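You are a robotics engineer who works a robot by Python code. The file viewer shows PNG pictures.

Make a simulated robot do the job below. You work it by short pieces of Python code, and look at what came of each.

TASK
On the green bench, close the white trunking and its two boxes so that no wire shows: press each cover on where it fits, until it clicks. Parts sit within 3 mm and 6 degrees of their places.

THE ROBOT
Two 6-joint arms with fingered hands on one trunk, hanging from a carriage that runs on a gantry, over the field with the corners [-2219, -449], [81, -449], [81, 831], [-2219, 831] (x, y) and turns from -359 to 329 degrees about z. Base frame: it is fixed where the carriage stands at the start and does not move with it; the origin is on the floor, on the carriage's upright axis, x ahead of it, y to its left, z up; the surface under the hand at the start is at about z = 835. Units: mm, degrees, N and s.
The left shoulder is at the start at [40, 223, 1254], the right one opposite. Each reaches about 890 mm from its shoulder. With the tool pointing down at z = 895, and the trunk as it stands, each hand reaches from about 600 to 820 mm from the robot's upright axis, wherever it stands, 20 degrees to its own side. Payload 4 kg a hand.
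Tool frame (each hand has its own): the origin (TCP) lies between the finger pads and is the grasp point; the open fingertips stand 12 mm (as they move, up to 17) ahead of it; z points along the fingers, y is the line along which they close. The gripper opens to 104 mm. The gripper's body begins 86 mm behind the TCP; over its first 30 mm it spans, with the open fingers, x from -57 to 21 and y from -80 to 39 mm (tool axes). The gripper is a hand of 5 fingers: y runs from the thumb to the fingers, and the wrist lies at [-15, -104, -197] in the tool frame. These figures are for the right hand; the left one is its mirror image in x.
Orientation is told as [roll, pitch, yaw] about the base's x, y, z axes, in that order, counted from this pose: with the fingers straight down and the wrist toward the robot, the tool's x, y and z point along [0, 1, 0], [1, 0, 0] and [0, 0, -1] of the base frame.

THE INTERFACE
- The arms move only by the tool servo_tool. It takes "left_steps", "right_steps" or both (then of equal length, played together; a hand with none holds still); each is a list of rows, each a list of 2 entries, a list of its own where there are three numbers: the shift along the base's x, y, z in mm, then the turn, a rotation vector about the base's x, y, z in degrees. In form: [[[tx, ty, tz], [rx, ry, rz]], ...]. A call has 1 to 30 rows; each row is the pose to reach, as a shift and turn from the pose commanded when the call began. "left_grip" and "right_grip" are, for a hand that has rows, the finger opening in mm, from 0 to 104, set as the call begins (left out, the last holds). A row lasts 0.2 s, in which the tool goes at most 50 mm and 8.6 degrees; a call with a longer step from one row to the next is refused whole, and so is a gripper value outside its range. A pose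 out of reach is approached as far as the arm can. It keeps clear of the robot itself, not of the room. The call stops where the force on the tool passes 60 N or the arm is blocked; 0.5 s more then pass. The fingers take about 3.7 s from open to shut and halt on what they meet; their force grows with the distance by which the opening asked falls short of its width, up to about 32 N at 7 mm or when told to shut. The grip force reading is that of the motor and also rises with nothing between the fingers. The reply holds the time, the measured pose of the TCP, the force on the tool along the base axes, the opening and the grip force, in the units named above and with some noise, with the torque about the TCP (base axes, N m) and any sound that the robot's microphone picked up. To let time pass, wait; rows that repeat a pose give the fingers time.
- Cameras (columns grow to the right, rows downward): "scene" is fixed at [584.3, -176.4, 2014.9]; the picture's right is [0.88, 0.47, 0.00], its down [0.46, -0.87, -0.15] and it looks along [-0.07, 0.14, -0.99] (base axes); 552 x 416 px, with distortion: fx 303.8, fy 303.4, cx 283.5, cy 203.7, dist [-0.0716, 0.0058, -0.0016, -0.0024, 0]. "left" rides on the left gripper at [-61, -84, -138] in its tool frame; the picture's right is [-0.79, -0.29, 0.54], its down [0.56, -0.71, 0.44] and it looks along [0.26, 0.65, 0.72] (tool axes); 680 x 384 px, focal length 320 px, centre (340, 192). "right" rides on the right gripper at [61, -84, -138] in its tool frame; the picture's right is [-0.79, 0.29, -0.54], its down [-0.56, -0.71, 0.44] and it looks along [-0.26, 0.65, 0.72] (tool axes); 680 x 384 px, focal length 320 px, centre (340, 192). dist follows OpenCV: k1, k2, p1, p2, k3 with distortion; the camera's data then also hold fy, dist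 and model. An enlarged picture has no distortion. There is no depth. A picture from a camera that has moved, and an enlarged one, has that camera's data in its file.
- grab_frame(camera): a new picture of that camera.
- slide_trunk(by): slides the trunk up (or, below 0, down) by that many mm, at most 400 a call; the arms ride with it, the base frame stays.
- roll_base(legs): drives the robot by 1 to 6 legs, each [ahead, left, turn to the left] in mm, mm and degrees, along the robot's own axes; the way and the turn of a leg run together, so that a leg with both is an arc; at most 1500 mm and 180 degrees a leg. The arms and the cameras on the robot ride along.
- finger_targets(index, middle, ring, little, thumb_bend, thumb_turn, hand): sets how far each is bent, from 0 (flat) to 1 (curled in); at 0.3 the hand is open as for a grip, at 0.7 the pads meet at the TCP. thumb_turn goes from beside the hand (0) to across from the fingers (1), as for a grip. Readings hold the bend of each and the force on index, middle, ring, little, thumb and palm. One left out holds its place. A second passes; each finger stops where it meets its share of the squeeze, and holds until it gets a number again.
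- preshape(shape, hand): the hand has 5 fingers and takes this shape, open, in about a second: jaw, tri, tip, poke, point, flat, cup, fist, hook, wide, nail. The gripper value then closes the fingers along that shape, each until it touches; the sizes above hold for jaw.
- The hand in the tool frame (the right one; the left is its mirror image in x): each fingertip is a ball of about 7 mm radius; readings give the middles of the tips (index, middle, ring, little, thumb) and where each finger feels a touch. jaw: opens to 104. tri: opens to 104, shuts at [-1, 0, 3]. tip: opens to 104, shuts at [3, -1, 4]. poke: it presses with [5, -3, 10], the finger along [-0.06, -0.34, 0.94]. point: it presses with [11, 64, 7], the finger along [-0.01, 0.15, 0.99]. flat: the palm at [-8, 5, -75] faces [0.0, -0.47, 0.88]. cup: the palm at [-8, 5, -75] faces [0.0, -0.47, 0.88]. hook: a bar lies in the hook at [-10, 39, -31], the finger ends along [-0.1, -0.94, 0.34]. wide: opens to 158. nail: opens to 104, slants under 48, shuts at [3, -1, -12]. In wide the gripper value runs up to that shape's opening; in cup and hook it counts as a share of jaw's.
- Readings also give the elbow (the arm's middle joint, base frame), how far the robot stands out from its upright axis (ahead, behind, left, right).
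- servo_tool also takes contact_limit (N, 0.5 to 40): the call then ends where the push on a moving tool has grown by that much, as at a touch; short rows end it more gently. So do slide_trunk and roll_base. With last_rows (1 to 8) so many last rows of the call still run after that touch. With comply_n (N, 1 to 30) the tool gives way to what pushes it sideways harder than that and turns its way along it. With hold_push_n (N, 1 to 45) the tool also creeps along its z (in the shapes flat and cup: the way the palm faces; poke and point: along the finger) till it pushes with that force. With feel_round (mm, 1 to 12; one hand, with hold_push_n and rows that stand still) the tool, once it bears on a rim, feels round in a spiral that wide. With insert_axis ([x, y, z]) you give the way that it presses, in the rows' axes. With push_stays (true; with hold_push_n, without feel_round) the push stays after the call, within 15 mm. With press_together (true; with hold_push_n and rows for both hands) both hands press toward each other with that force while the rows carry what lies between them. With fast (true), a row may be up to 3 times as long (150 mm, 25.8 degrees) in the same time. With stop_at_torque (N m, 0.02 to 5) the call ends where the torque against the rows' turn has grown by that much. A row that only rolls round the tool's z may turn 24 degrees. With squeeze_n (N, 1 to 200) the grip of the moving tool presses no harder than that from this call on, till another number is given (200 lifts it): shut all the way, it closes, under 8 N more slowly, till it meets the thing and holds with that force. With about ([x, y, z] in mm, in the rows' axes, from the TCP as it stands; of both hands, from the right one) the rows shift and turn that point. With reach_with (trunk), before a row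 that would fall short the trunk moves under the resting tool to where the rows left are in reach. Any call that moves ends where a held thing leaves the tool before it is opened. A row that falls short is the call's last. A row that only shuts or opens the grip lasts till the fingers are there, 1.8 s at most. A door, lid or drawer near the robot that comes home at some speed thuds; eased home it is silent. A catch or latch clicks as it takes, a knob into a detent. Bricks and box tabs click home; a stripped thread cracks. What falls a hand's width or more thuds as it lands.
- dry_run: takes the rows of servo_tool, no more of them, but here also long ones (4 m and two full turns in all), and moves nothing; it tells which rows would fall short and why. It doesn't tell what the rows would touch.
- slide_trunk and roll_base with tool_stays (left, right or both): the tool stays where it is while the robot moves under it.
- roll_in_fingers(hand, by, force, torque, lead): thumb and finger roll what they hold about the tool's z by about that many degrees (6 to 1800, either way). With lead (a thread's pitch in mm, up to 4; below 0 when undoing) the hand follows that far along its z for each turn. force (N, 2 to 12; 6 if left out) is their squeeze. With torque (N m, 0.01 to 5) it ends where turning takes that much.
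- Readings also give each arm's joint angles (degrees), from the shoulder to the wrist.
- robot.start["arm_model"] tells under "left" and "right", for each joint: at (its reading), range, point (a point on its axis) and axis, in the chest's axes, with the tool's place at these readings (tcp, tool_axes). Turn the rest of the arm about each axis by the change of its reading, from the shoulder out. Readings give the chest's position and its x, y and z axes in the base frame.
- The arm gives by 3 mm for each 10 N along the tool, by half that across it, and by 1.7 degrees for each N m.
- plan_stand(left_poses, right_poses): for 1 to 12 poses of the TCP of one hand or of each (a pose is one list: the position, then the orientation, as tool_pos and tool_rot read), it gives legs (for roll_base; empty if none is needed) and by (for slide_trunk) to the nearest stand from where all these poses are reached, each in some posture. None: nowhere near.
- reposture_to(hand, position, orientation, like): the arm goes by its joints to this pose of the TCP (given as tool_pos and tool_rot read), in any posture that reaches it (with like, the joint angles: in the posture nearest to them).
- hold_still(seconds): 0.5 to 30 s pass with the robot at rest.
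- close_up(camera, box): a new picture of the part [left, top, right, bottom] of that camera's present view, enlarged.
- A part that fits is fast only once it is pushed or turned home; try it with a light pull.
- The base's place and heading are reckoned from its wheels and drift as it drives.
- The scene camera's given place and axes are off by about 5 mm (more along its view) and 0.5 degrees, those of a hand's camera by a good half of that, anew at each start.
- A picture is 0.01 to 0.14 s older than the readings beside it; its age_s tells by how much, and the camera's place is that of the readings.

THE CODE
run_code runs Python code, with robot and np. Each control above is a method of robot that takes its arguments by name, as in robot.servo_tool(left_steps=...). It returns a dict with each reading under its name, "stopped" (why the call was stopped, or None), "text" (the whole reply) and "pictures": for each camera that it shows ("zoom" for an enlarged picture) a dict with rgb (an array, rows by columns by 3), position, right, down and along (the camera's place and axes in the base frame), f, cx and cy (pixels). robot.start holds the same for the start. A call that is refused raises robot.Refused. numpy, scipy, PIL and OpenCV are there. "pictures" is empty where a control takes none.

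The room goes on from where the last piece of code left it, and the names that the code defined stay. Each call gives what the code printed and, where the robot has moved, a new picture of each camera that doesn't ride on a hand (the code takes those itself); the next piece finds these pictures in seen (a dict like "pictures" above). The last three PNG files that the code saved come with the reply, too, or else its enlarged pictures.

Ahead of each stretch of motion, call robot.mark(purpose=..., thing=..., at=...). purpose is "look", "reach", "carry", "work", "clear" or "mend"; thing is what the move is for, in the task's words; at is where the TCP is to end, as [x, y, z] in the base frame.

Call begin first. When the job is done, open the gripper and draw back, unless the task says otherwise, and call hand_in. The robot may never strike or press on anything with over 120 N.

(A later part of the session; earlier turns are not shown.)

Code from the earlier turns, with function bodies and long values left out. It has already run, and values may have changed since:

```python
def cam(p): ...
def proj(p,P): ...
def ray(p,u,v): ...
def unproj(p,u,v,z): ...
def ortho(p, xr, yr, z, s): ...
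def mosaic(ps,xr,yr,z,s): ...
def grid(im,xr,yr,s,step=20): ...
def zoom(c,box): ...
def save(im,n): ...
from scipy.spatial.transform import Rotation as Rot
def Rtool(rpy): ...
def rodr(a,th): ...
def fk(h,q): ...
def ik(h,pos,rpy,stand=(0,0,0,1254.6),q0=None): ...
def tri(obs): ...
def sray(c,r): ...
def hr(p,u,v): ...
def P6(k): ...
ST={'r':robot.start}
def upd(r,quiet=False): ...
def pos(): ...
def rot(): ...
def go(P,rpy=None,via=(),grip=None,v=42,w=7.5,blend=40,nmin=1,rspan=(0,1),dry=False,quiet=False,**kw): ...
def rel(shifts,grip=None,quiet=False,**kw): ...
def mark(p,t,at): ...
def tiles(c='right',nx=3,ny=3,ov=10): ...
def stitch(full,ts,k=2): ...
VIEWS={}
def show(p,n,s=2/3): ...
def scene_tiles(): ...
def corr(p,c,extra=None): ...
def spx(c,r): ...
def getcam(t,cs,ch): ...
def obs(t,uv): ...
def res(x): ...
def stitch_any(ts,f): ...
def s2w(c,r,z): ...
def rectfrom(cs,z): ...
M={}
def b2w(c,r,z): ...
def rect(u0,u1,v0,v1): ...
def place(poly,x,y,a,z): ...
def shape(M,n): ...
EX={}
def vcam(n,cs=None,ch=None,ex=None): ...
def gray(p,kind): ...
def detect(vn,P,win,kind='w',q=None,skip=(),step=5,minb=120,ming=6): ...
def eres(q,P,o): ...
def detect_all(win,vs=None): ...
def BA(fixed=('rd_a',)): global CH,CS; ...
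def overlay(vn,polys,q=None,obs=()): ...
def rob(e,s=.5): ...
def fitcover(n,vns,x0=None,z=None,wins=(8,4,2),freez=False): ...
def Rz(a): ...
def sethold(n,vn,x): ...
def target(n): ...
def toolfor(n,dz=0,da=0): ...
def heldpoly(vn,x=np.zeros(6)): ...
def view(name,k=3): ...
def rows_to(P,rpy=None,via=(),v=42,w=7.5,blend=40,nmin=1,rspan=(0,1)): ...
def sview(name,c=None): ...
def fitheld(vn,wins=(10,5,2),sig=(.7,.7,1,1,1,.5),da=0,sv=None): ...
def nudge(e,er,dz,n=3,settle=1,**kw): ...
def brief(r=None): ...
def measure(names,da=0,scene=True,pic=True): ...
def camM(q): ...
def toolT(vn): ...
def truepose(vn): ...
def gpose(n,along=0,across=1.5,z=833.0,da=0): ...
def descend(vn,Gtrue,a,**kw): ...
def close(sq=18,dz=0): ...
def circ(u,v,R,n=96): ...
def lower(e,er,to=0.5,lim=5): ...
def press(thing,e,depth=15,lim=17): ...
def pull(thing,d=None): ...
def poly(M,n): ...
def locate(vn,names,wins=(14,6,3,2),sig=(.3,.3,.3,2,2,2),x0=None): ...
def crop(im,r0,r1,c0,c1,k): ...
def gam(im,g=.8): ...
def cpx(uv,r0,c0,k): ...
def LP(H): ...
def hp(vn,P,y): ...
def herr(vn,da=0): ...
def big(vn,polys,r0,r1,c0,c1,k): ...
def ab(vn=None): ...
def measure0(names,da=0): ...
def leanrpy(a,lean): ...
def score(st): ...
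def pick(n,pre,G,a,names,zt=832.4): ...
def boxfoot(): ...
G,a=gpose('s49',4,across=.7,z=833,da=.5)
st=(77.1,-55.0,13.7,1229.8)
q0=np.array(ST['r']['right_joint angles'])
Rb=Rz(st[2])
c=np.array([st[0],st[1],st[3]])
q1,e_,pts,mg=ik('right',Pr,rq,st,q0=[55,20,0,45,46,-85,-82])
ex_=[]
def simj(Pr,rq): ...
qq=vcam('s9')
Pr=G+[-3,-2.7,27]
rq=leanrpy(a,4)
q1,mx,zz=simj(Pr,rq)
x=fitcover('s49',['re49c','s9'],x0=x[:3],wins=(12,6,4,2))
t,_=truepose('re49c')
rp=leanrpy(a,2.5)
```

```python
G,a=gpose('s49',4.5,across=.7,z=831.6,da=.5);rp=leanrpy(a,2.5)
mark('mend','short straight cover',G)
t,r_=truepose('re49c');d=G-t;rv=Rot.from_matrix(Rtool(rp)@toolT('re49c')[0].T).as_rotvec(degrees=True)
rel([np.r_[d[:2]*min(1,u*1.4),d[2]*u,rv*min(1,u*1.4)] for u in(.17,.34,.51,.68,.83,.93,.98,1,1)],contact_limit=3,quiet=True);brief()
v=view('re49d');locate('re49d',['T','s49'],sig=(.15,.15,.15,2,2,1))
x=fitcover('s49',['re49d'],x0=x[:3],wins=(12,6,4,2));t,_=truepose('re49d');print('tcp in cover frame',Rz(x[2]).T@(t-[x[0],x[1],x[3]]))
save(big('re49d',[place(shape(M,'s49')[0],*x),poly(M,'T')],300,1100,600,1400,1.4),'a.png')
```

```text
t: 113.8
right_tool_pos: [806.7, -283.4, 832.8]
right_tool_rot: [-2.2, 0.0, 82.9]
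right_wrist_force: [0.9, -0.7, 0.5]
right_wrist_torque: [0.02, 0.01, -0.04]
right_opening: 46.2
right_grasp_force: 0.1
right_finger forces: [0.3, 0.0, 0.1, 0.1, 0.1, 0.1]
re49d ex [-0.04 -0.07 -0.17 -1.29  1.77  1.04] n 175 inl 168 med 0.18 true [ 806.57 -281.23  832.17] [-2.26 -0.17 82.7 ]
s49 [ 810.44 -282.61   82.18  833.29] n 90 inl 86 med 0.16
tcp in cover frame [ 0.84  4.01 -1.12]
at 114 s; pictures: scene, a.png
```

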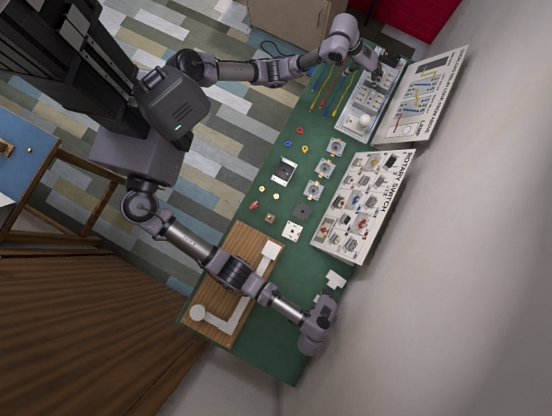

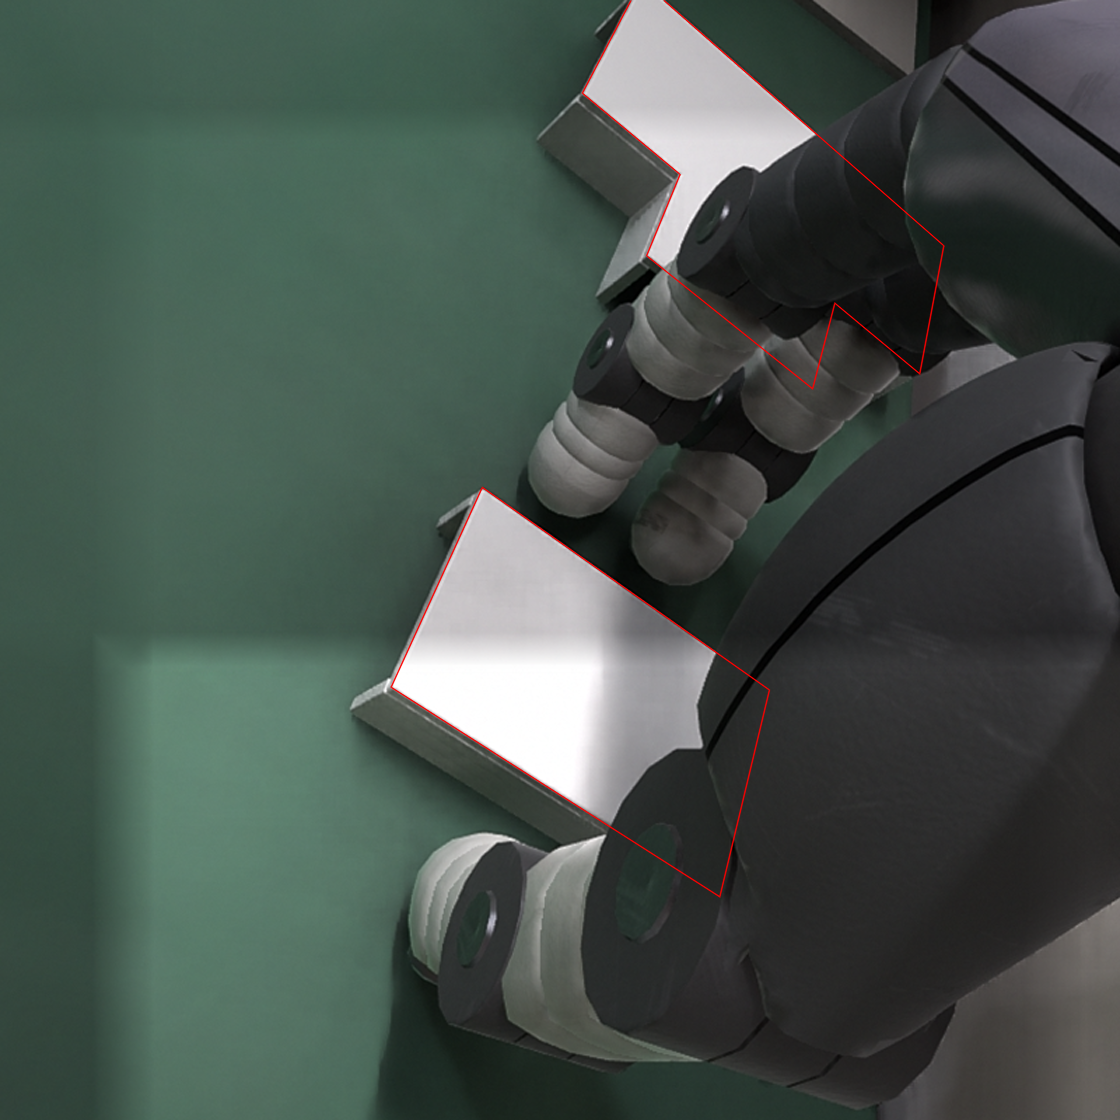

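```python
close(15,dz=-.7)
view('helds49');locate('helds49',['T'],x0=EX['re49d'],sig=(.15,.15,.15,2,2,1));sview('s9')
x=fitcover('s49',['helds49'],x0=x[:3],wins=(20,10,4,2),freez=True);sethold('s49','helds49',x)
save(big('helds49',[heldpoly('helds49')[0]],500,1150,500,1400,1.4),'a.png')
P,rpy=toolfor('s49',19);print(P,rpy)
# switch face, from the first scene view
qq=vcam('s1');xr=(440,540);yr=(-400,-300)
VIEWS['tmp']=dict(qq);save(grid(ortho(qq,xr,yr,866,8)[0],xr,yr,8,10),'c.png')
```

```text
t: 116.3
right_tool_pos: [807.0, -283.3, 833.1]
right_tool_rot: [-2.1, -0.2, 82.8]
right_wrist_force: [-0.1, 0.5, 2.0]
right_mean force: [0.62, 1.02, 2.4]
right_wrist_torque: [0.08, -0.02, 0.0]
right_opening: 22.9
right_grasp_force: 14.8
right_finger forces: [9.4, 7.1, 0.0, 0.0, 14.3, 0.1]
right_touch: [[8.2, 16.4, 6.0], [-9.5, 13.7, 3.3], -, -, [-1.1, -16.2, 2.9]]
helds49 ex [ 0.22 -0.01 -0.07 -0.78  2.59  0.03] n 87 inl 86 med 0.07 true [ 807.33 -280.36  831.42] [-2.2  -0.53 82.74]
s49 [ 811.02 -282.38   81.4   831.73] n 67 inl 60 med 0.08
in tool [-3.92 -1.54 -0.18]
[ 490.9  -346.84  873.18] [-2.2  -0.53 91.47]
at 116 s; pictures: scene, a.png, c.png
```

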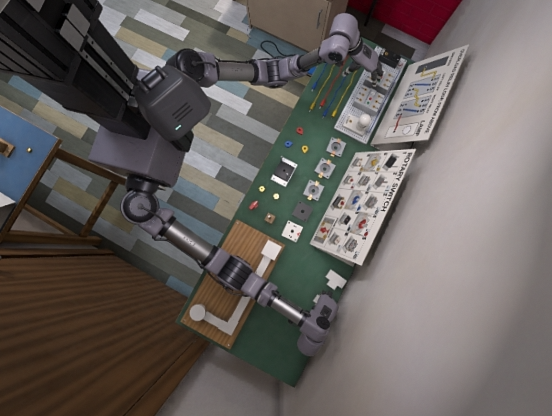

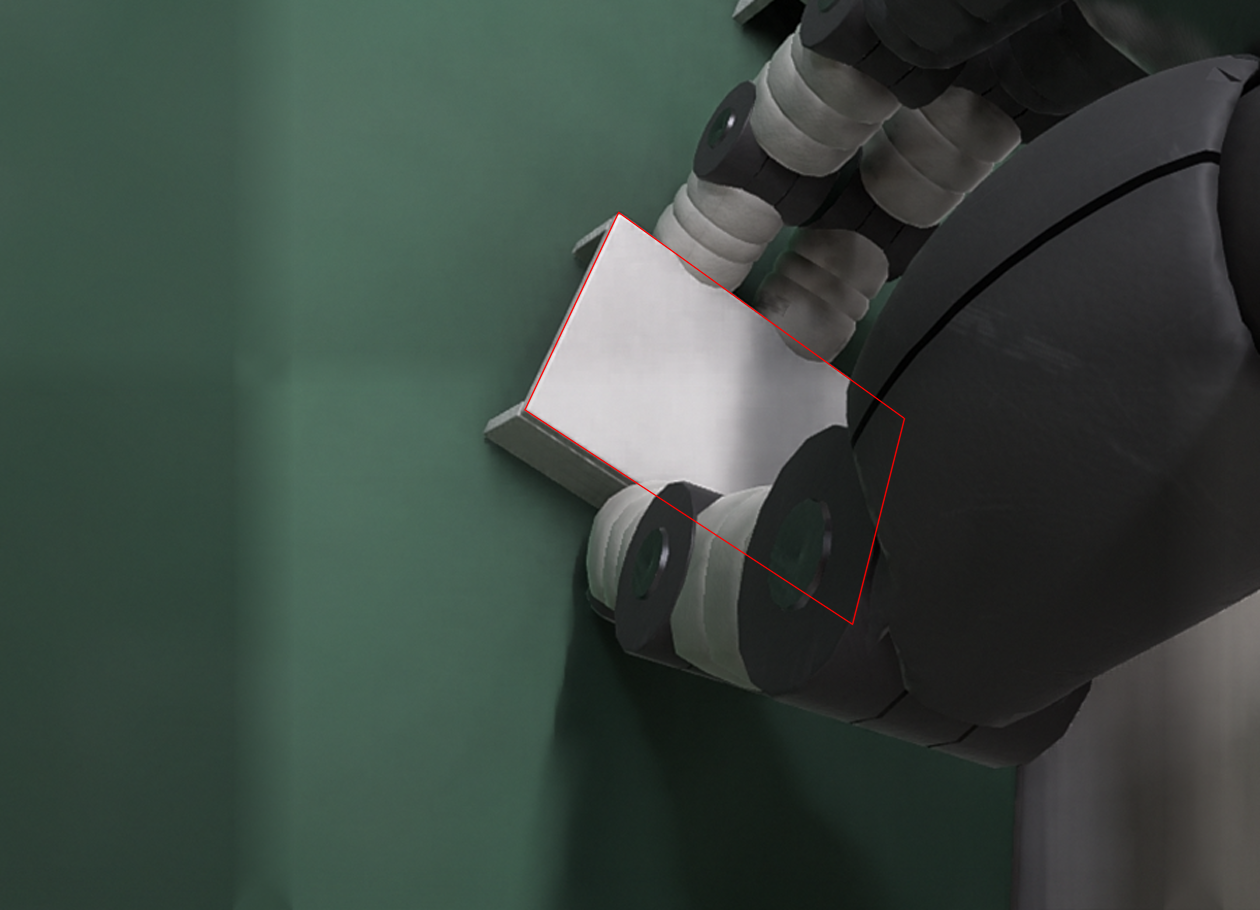

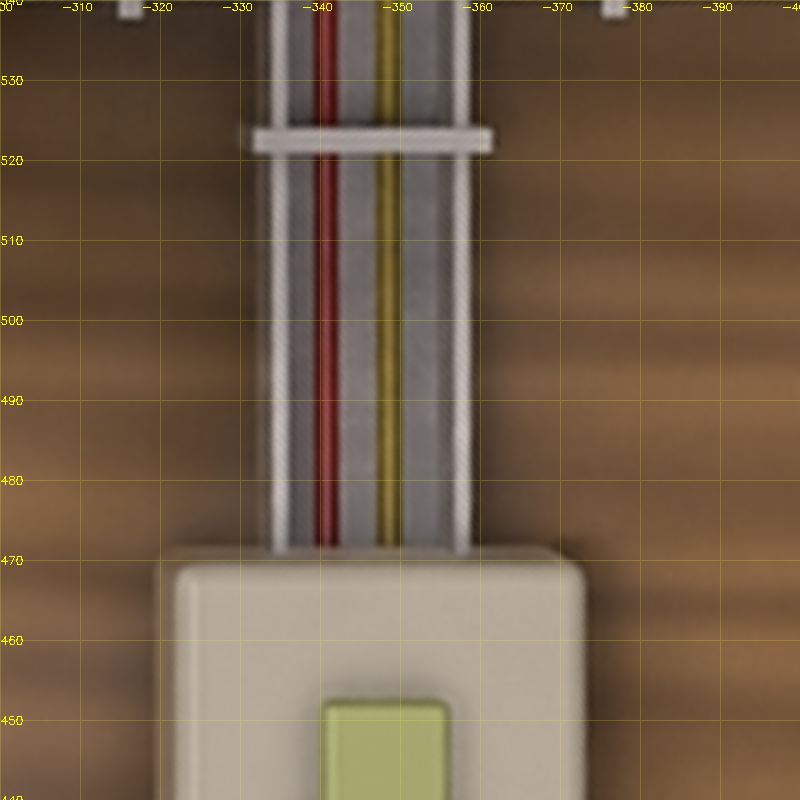

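```python
mark('carry','short straight cover',toolfor('s49')[0])
upd(robot.slide_trunk(by=160))
OFF=np.array([.5,-1.5,0])
P,rpy=toolfor('s49',21);P=P+OFF+[4,0,0];print(P,rpy)
via=[P+[22,3,28]]
go(P,rpy,via=via,v=36,blend=30,dry=True)
go(P+[-4,0,-34],rpy,via=via,v=36,blend=30,dry=True)
stt=(*ST['r']['chest position'][:2],13.7,ST['r']['chest position'][2])
for X in(via[0]+[60,12,18],via[0],P):
    q,e_,pts,mg=ik('right',X,rpy,stt,q0=[20,30,0,80,20,-70,-60]);print(q,round(e_,1),pts[3],round(mg))
v=view('lift49');save(big('lift49',[heldpoly('lift49')[0]],500,1150,500,1400,1.4),'a.png')
```

```text
t: 118.8
right_tool_pos: [808.2, -283.4, 992.3]
right_tool_rot: [-2.1, -0.1, 82.9]
right_wrist_force: [-0.2, 0.1, 0.5]
right_wrist_torque: [0.03, -0.03, -0.01]
right_opening: 22.6
right_grasp_force: 15.2
right_bend: [0.61, 0.61, 1.0, 1.0, 0.6, 1.0]
right_finger forces: [7.3, 7.0, 0.0, 0.1, 14.3, 0.0]
right_fingertips: [[7.4, 18.6, 4.5], [-9.7, 17.8, 3.8], [-27.0, -4.4, -65.3], [-43.4, -7.7, -71.3], [-0.9, -20.3, 3.4]]
right_touch: [[6.9, 13.4, 3.9], [-10.2, 14.5, 4.6], -, -, [-0.3, -16.0, 3.1]]
right_joint angles: [63.2, 21.3, 0.0, 34.9, 46.6, -94.0, -82.9]
right_elbow: [492.4, -311.9, 1204.5]
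robot x, y, heading: [74.6, -54.3, 13.6]
stands out: [718.0, 94.0, 487.0, 551.0]
chest position: [77.6, -56.1, 1320.1]
[ 495.4  -348.34  875.18] [-2.2  -0.53 91.47]
14 every row is in reach
right fingertips at the last pose, as now bent (base frame): [[487.0, -329.0, 870.0], [504.0, -330.0, 871.0], [519.0, -352.0, 940.0], [535.0, -354.0, 947.0], [496.0, -369.0, 871.0]]
14 every row is in reach
right fingertips at the last pose, as now bent (base frame): [[483.0, -329.0, 836.0], [500.0, -330.0, 837.0], [515.0, -352.0, 906.0], [531.0, -354.0, 913.0], [492.0, -369.0, 837.0]]
[  3.23  49.51   0.   105.66  84.24 -84.81 -63.92] 0.0 [ 272.81 -507.41 1098.77] 30
[-14.83  63.71   0.   114.62  92.47 -65.79 -64.49] 0.0 [ 232.86 -565.31 1165.05] 29
[-20.09  62.98   0.   114.89  90.91 -61.89 -66.94] 0.0 [ 217.3  -567.07 1162.9 ] 29
at 119 s; pictures: scene, a.png
```

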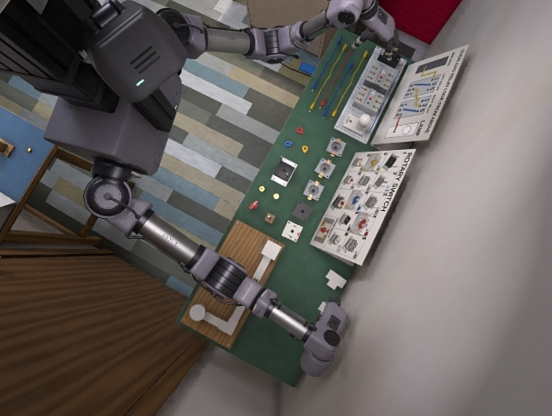

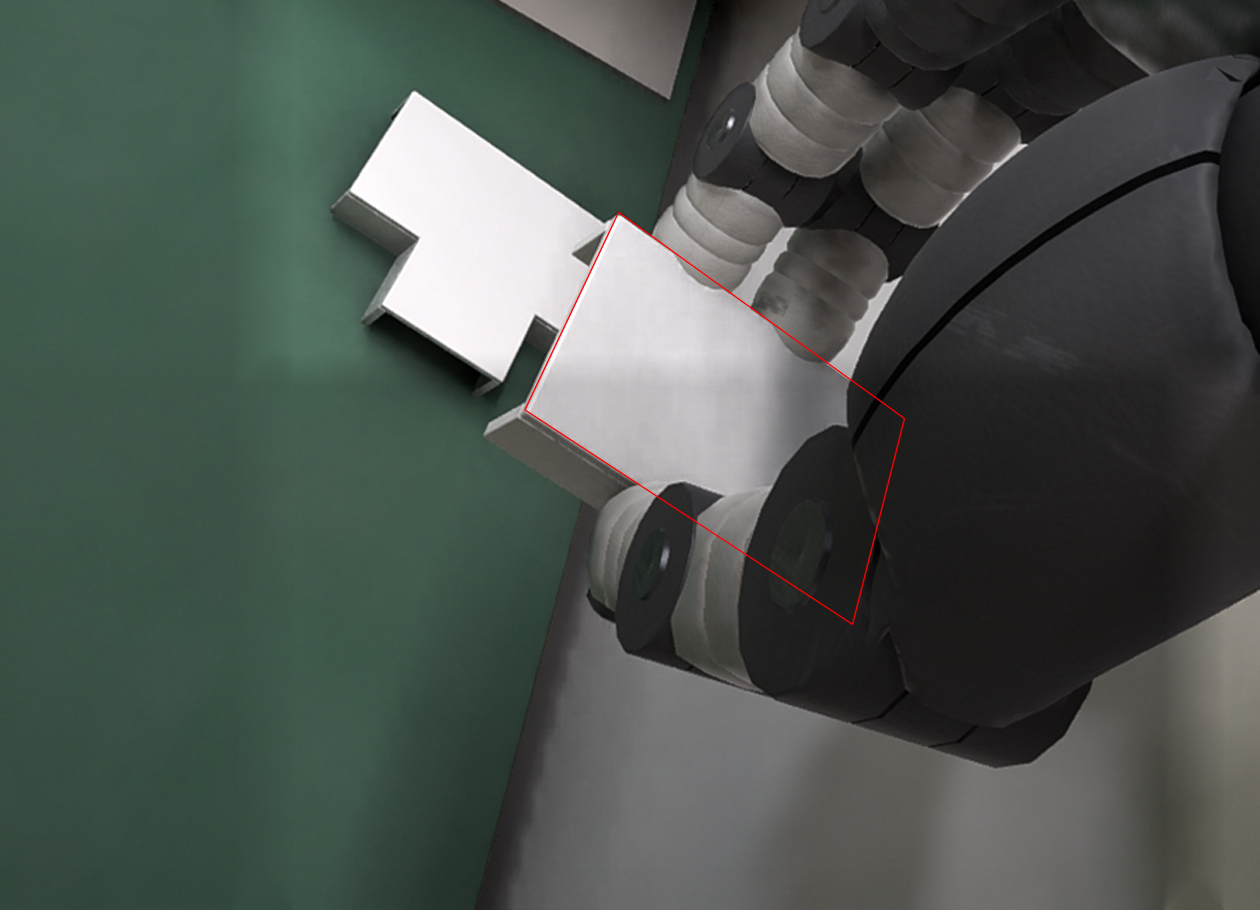

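```python
P=P+[1,0,0]
go(P,rpy,via=via,v=36,blend=30)
_poly2=poly
def poly(M,n):
    if n=='trunk' and M.get('cut')==2:
        h=M['w']/2
        return place([(h,-28),(h,28),(-h,28),(-h,h),(-M['ucut'],h),(-M['ucut'],-h),(-h,-h),(-h,-27),(-h,-28)],M['bx'],M['by'],M['ba'],M['zt'])
    return _poly2(M,n)
M['cut']=2;M['ucut']=28
N49=['board','P_m89','P_sq','P_long','T','br1','br2']
e,er=measure(N49)
show(overlay(ST['vn'],[poly(M,n) for n in N49+['P_s49']]),'b.png');save(big('s'+ST['vn'],[heldpoly(ST['vn'])[0]],100,300,180,420,4),'c.png')
```

```text
t: 122.0
right_tool_pos: [495.0, -348.2, 873.8]
right_tool_rot: [-2.5, -0.2, 91.7]
right_wrist_force: [-0.7, -0.4, -0.9]
right_wrist_torque: [0.01, 0.0, 0.0]
right_opening: 22.7
right_grasp_force: 14.9
right_bend: [0.61, 0.61, 1.0, 1.0, 0.6, 1.0]
right_finger forces: [7.7, 7.3, 0.1, 0.0, 15.0, 0.1]
right_fingertips: [[7.4, 18.6, 4.5], [-9.7, 17.8, 3.8], [-27.0, -4.4, -65.3], [-43.4, -7.7, -71.3], [-0.3, -20.6, 3.0]]
right_touch: [[7.0, 13.4, 4.5], [-10.0, 14.1, 3.8], -, -, [-0.2, -15.8, 2.9]]
right_joint angles: [-20.0, 62.3, 0.0, 114.8, 90.0, -62.2, -67.2]
right_elbow: [214.7, -564.5, 1160.2]
right joints allow a turn about the tool's z of: [190.0, -40.0]
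robot x, y, heading: [74.6, -54.3, 13.6]
stands out: [669.0, 94.0, 487.0, 606.0]
chest position: [77.6, -56.0, 1320.2]
h25 ex [ 0.01 -0.05  0.04 -0.41  1.46 -0.12] n 107 inl 107 med 0.05 true [ 494.56 -346.16  873.22] [-2.52 -0.27 91.73]
held change [-0.21  0.59 -0.33  0.46  0.26  0.21] inl [(53, 54)] | cover minus target [ 3.21  0.95 18.83] rot [-0.83 -0.54 -0.08]
at 122 s; pictures: scene, a.png, b.png, c.png
```

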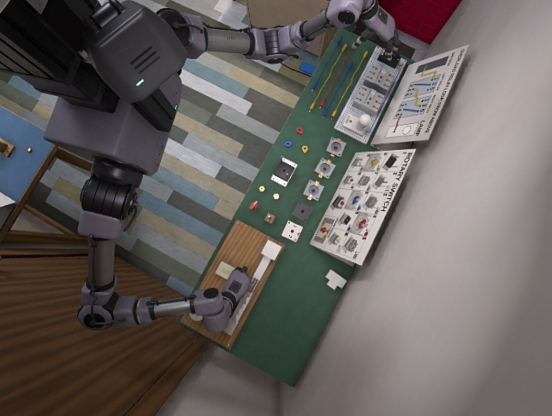

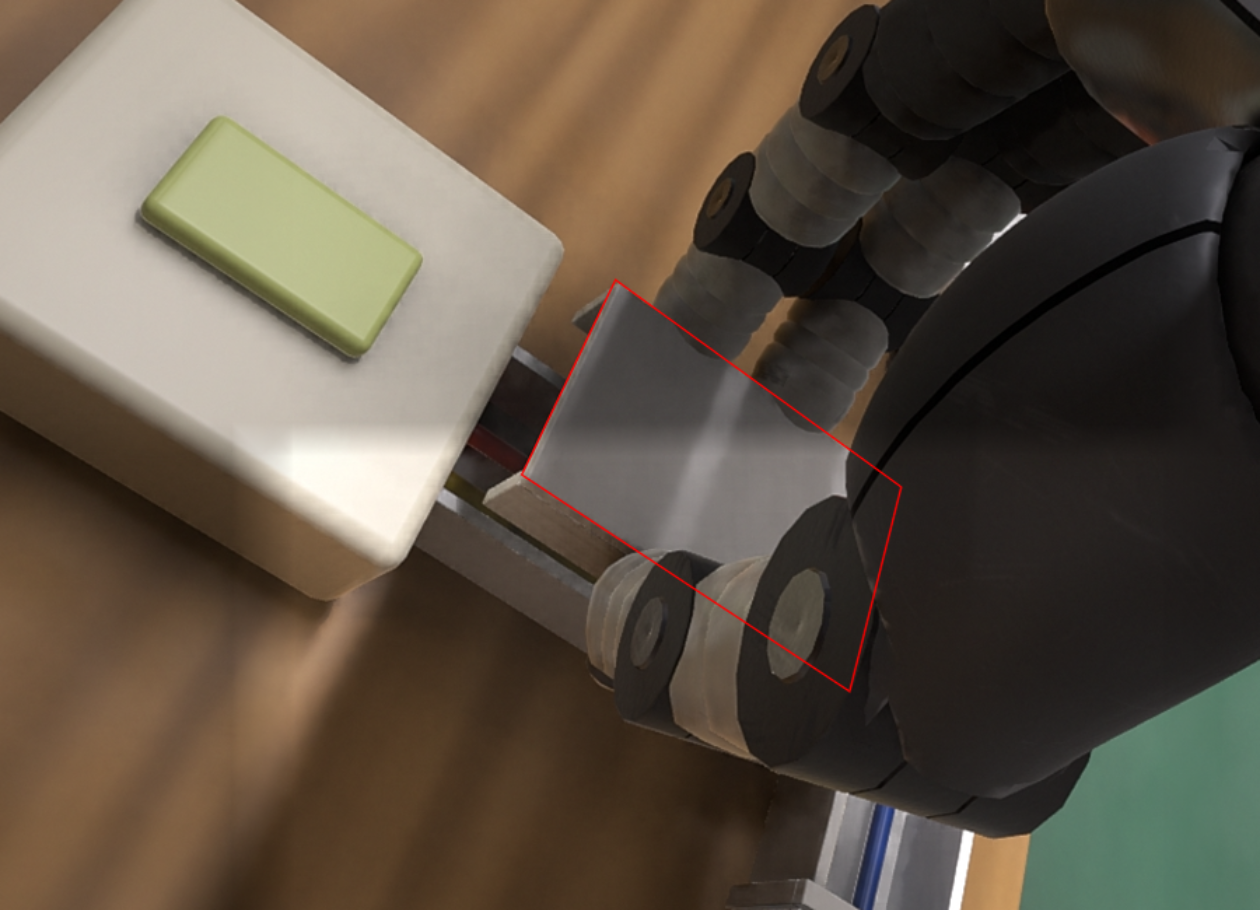

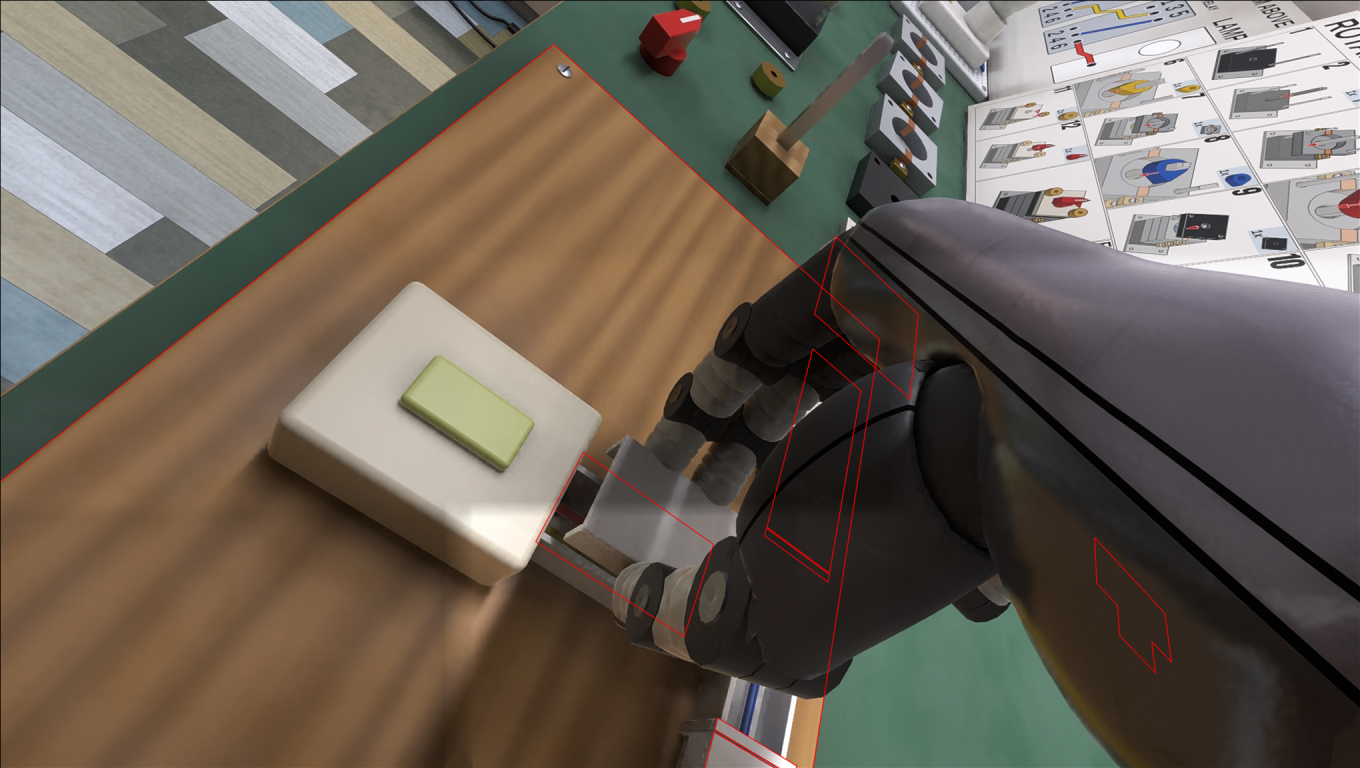

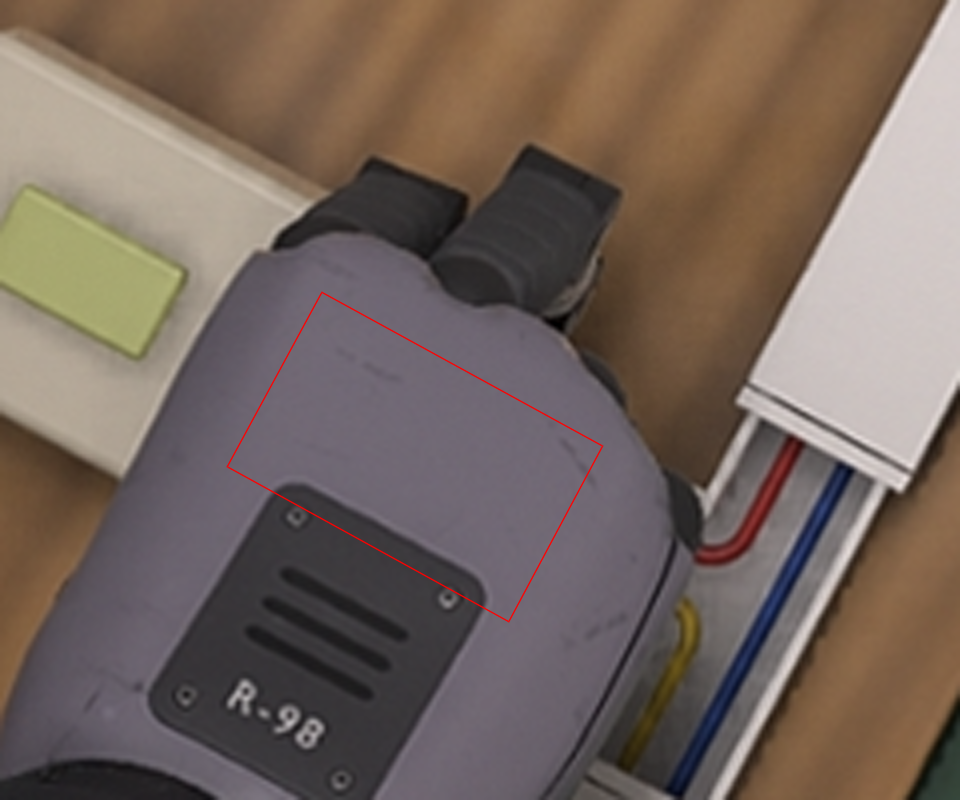

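```python
sethold('s49','helds49',x);fitheld('helds49',wins=(3,2),da=x[2]-90)
e,er=herr(ST['vn'])
nudge(e,er*[.7,.7,.9],12.5,quiet=True,contact_limit=5,about=ab());brief()
e,er=measure0(N49+['trunk'])
```

```text
in tool [-3.92 -1.54 -0.18]
held change [-0.05 -0.02 -0.01 -0.01  0.02  0.02] inl [(68, 74)] | cover minus target [316.19  65.91 -22.79] rot [ 0.01 -0.05 -0.14]
cover minus target [ 3.68  0.72 19.04] rot [-0.22 -0.38  0.24]
t: 123.0
right_tool_pos: [491.0, -349.4, 868.3]
right_tool_rot: [-2.3, -0.7, 91.7]
right_wrist_force: [-0.7, -0.5, 0.4]
right_wrist_torque: [0.0, 0.03, 0.01]
right_opening: 22.7
right_grasp_force: 14.8
right_finger forces: [7.6, 7.3, 0.1, 0.0, 15.0, 0.1]
right_touch: [[6.8, 13.9, 3.5], [-10.7, 13.7, 4.0], -, -, [0.2, -16.0, 3.3]]
h26 ex [-0.01 -0.01 -0.06 -1.91  1.27  0.2 ] n 125 inl 125 med 0.06 true [ 490.8  -347.7   868.16] [-2.25 -0.72 91.69]
cover minus target [-0.08 -0.83 13.95] rot [ 0.21 -0.1   0.2 ]
at 123 s; pictures: scene, a.png, c.png
```

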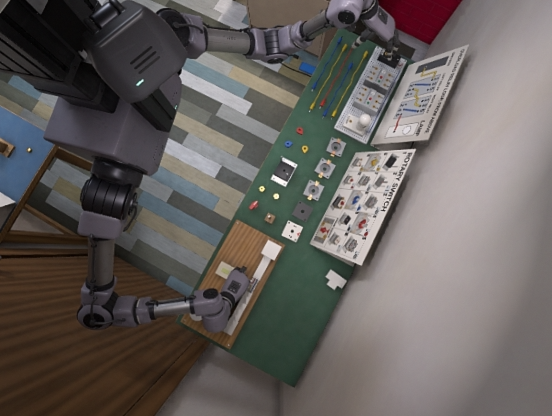

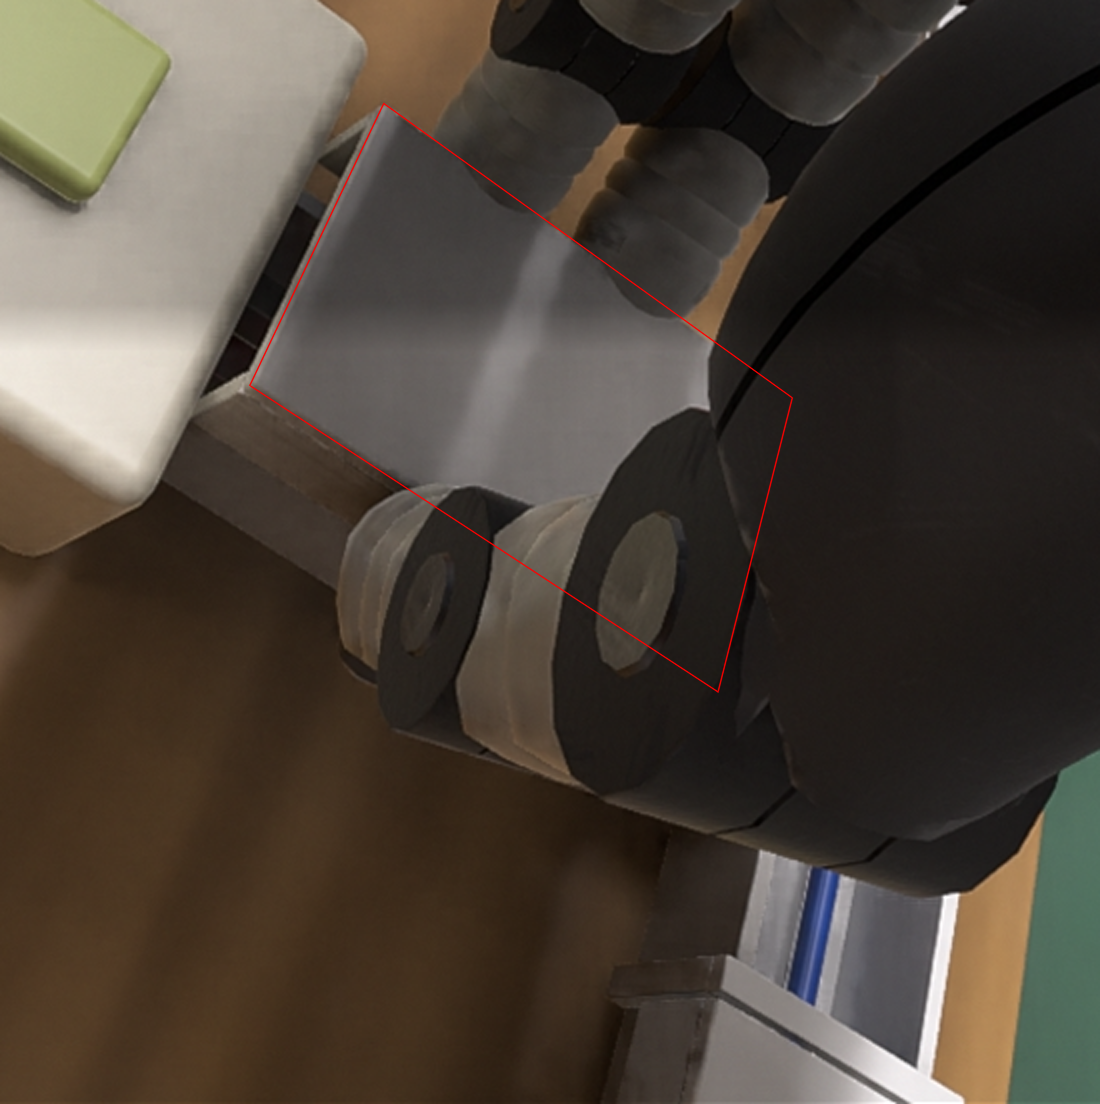

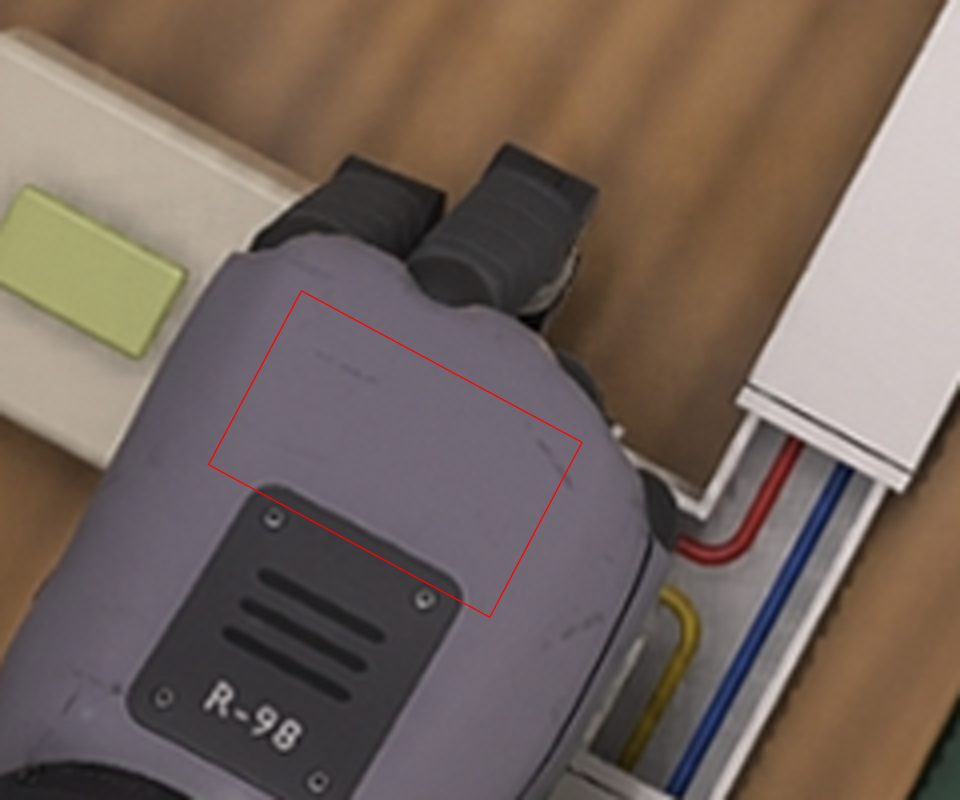

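```python
lower(e+[.2,0,0],er*[.3,.3,.5],to=4,lim=4)
e,er=measure0(N49+['trunk'])
```

```text
t: 124.2
right_tool_pos: [492.5, -348.4, 859.0]
right_tool_rot: [-2.3, -0.6, 91.3]
right_wrist_force: [0.5, -0.9, 1.6]
right_wrist_torque: [-0.02, 0.01, 0.04]
right_opening: 22.7
right_grasp_force: 14.9
right_finger forces: [7.7, 7.2, 0.2, 0.0, 15.1, 0.1]
right_touch: [[7.1, 13.2, 4.9], [-9.4, 14.4, 3.8], -, -, [0.1, -15.9, 2.8]]
h27 ex [ 0.03 -0.06  0.04 -1.35  0.72 -0.5 ] n 127 inl 125 med 0.06 true [ 490.72 -346.9   858.24] [-2.3  -0.68 91.27]
cover minus target [-0.17 -0.05  4.04] rot [ 0.18 -0.14 -0.21]
at 124 s; pictures: scene, a.png, c.png
```

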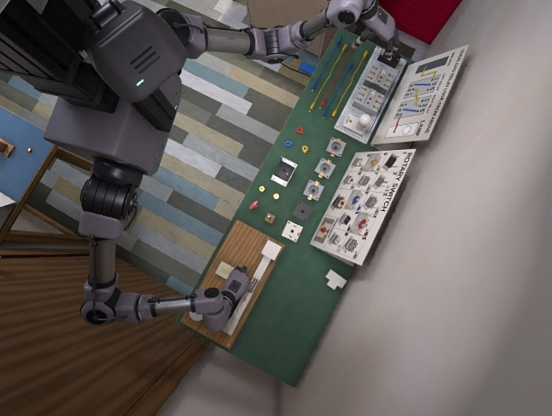

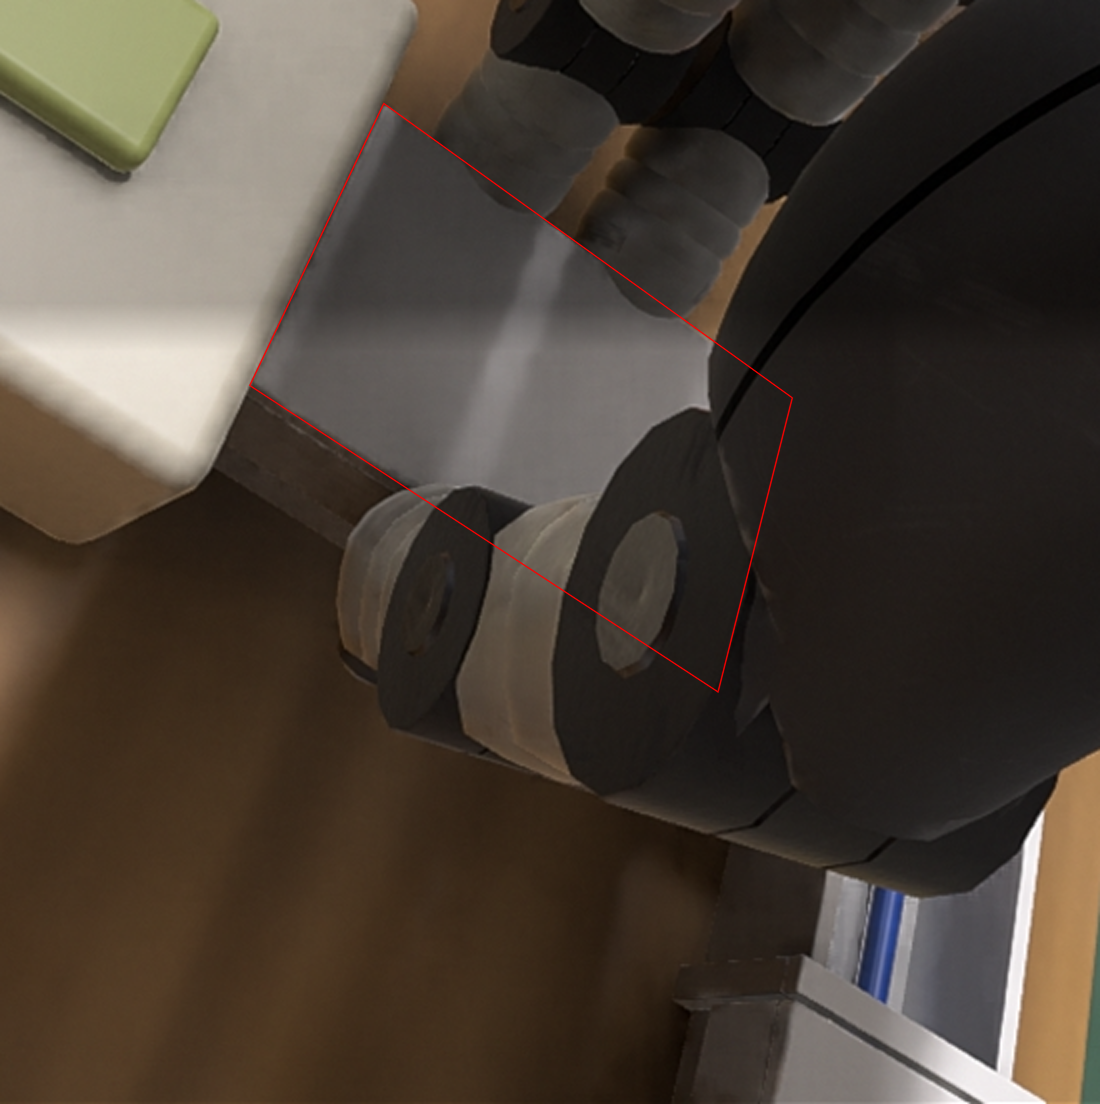

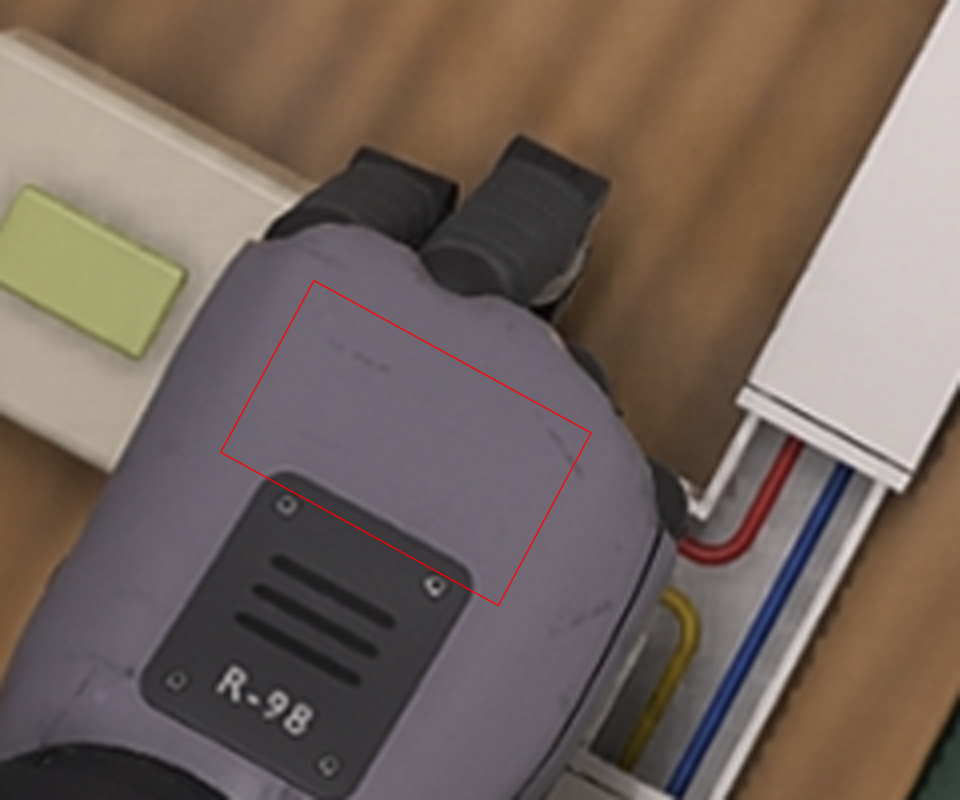

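```python
press('short straight cover',e)
assert ST['r'].get('heard')
f=pull('short straight cover')
e,er=measure0(N49+['trunk'])
GT,aT=gpose('T',27.7,across=.5,z=833.6)
for z in(1230,1210,1190):
  for ln in(0,2):
    q,e_,pts,mg=ik('right',GT+[.5,-2.3,0],leanrpy(aT,ln),(77.6,-56,13.7,z),q0=[55,12,0,50,42,-90,-72]);print(z,ln,q,round(e_,1),pts[3],pts[5])
for z in(1250,1270,1290):
  for zz in(850,900):
    q,e_,pts,mg=ik('right',[553,-321,zz],leanrpy(1,2),(77.6,-56,13.7,z),q0=[0,20,0,120,10,-80,10]);print('put',z,zz,q,round(e_,1),pts[3],round(mg))
```

```text
t: 126.3
right_tool_pos: [492.4, -347.4, 851.4]
right_tool_rot: [-2.3, -0.6, 91.2]
right_wrist_force: [-0.6, -1.9, 2.9]
right_wrist_torque: [0.03, -0.05, 0.01]
right_opening: 23.4
right_grasp_force: 14.6
right_finger forces: [7.2, 7.3, 0.0, 0.0, 16.3, 0.0]
right_touch: [[7.3, 14.3, 3.5], [-9.7, 13.0, 3.3], -, -, [-0.3, -16.4, 2.5]]
heard: snap
stopped in row 8 (right hand): the force on the tool changed by as much as was asked; the commanded pose now lies on the row's line, as far along as the tool got
t: 127.1
right_tool_pos: [492.3, -347.7, 853.3]
right_tool_rot: [-2.3, -0.6, 91.2]
right_wrist_force: [1.4, 0.1, -6.3]
right_mean force: [1.51, -0.27, -6.86]
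right_wrist_torque: [0.0, -0.01, 0.0]
right_opening: 23.2
right_grasp_force: 14.7
right_finger forces: [6.7, 6.6, 0.0, 0.1, 13.7, 0.1]
right_touch: [[7.3, 14.3, 3.8], [-9.6, 13.3, 4.2], -, -, [0.5, -16.1, 2.9]]
h28 ex [ 0.03  0.01  0.04 -1.64  2.19 -0.89] n 126 inl 125 med 0.06 true [ 491.11 -346.17  853.46] [-2.3  -0.7  91.21]
cover minus target [ 0.22  0.67 -0.74] rot [ 0.2  -0.15 -0.28]
1230 0 [ 60.38  10.91   0.    30.79  41.64 -84.02 -79.29] 0.0 [ 484.59 -253.39 1089.33] [ 798.31 -282.96 1030.86]
1230 2 [ 56.29  10.97   0.    38.79  41.71 -85.17 -77.5 ] 0.0 [ 474.11 -256.3  1067.71] [ 791.48 -282.03 1031.25]
1210 0 [ 58.58  11.18   0.    37.93  41.83 -88.05 -75.72] 0.0 [ 480.26 -256.06 1059.84] [ 798.31 -282.96 1030.85]
1210 2 [ 55.53  11.22   0.    43.84  41.82 -88.44 -74.7 ] 0.0 [ 472.11 -258.29 1043.94] [ 791.48 -282.03 1031.25]
1190 0 [ 57.99  11.42   0.    42.69  42.05 -91.22 -73.01] 0.0 [ 478.83 -257.84 1036.86] [ 798.31 -282.97 1030.85]
1190 2 [ 55.4   11.45   0.    47.69  42.   -91.31 -72.32] 0.0 [ 471.84 -259.75 1023.41] [ 791.48 -282.03 1031.25]
put 1250 850 [-13.29  24.72   0.   128.72   7.24 -79.79  26.39] 0.0 [ 162.14 -413.06  938.89] 15
put 1250 900 [-10.52  30.55   0.   135.1   11.99 -88.01  30.78] 0.0 [ 187.05 -438.89  953.16] 9
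put 1270 850 [-14.09  22.78   0.   125.91   5.78 -76.39  25.04] 0.0 [ 154.31 -403.96  954.94] 18
put 1270 900 [-11.76  28.04   0.   132.66   9.87 -84.8   28.83] 0.0 [ 176.22 -427.96  966.51] 11
put 1290 850 [-14.7   21.01   0.   122.95   4.5  -72.95  23.88] 0.0 [ 147.75 -395.43  971.64] 21
put 1290 900 [-12.83  25.77   0.   130.07   8.05 -81.48  27.14] 0.0 [ 166.53 -417.85  981.17] 14
at 127 s; pictures: scene, a.png, c.png
```

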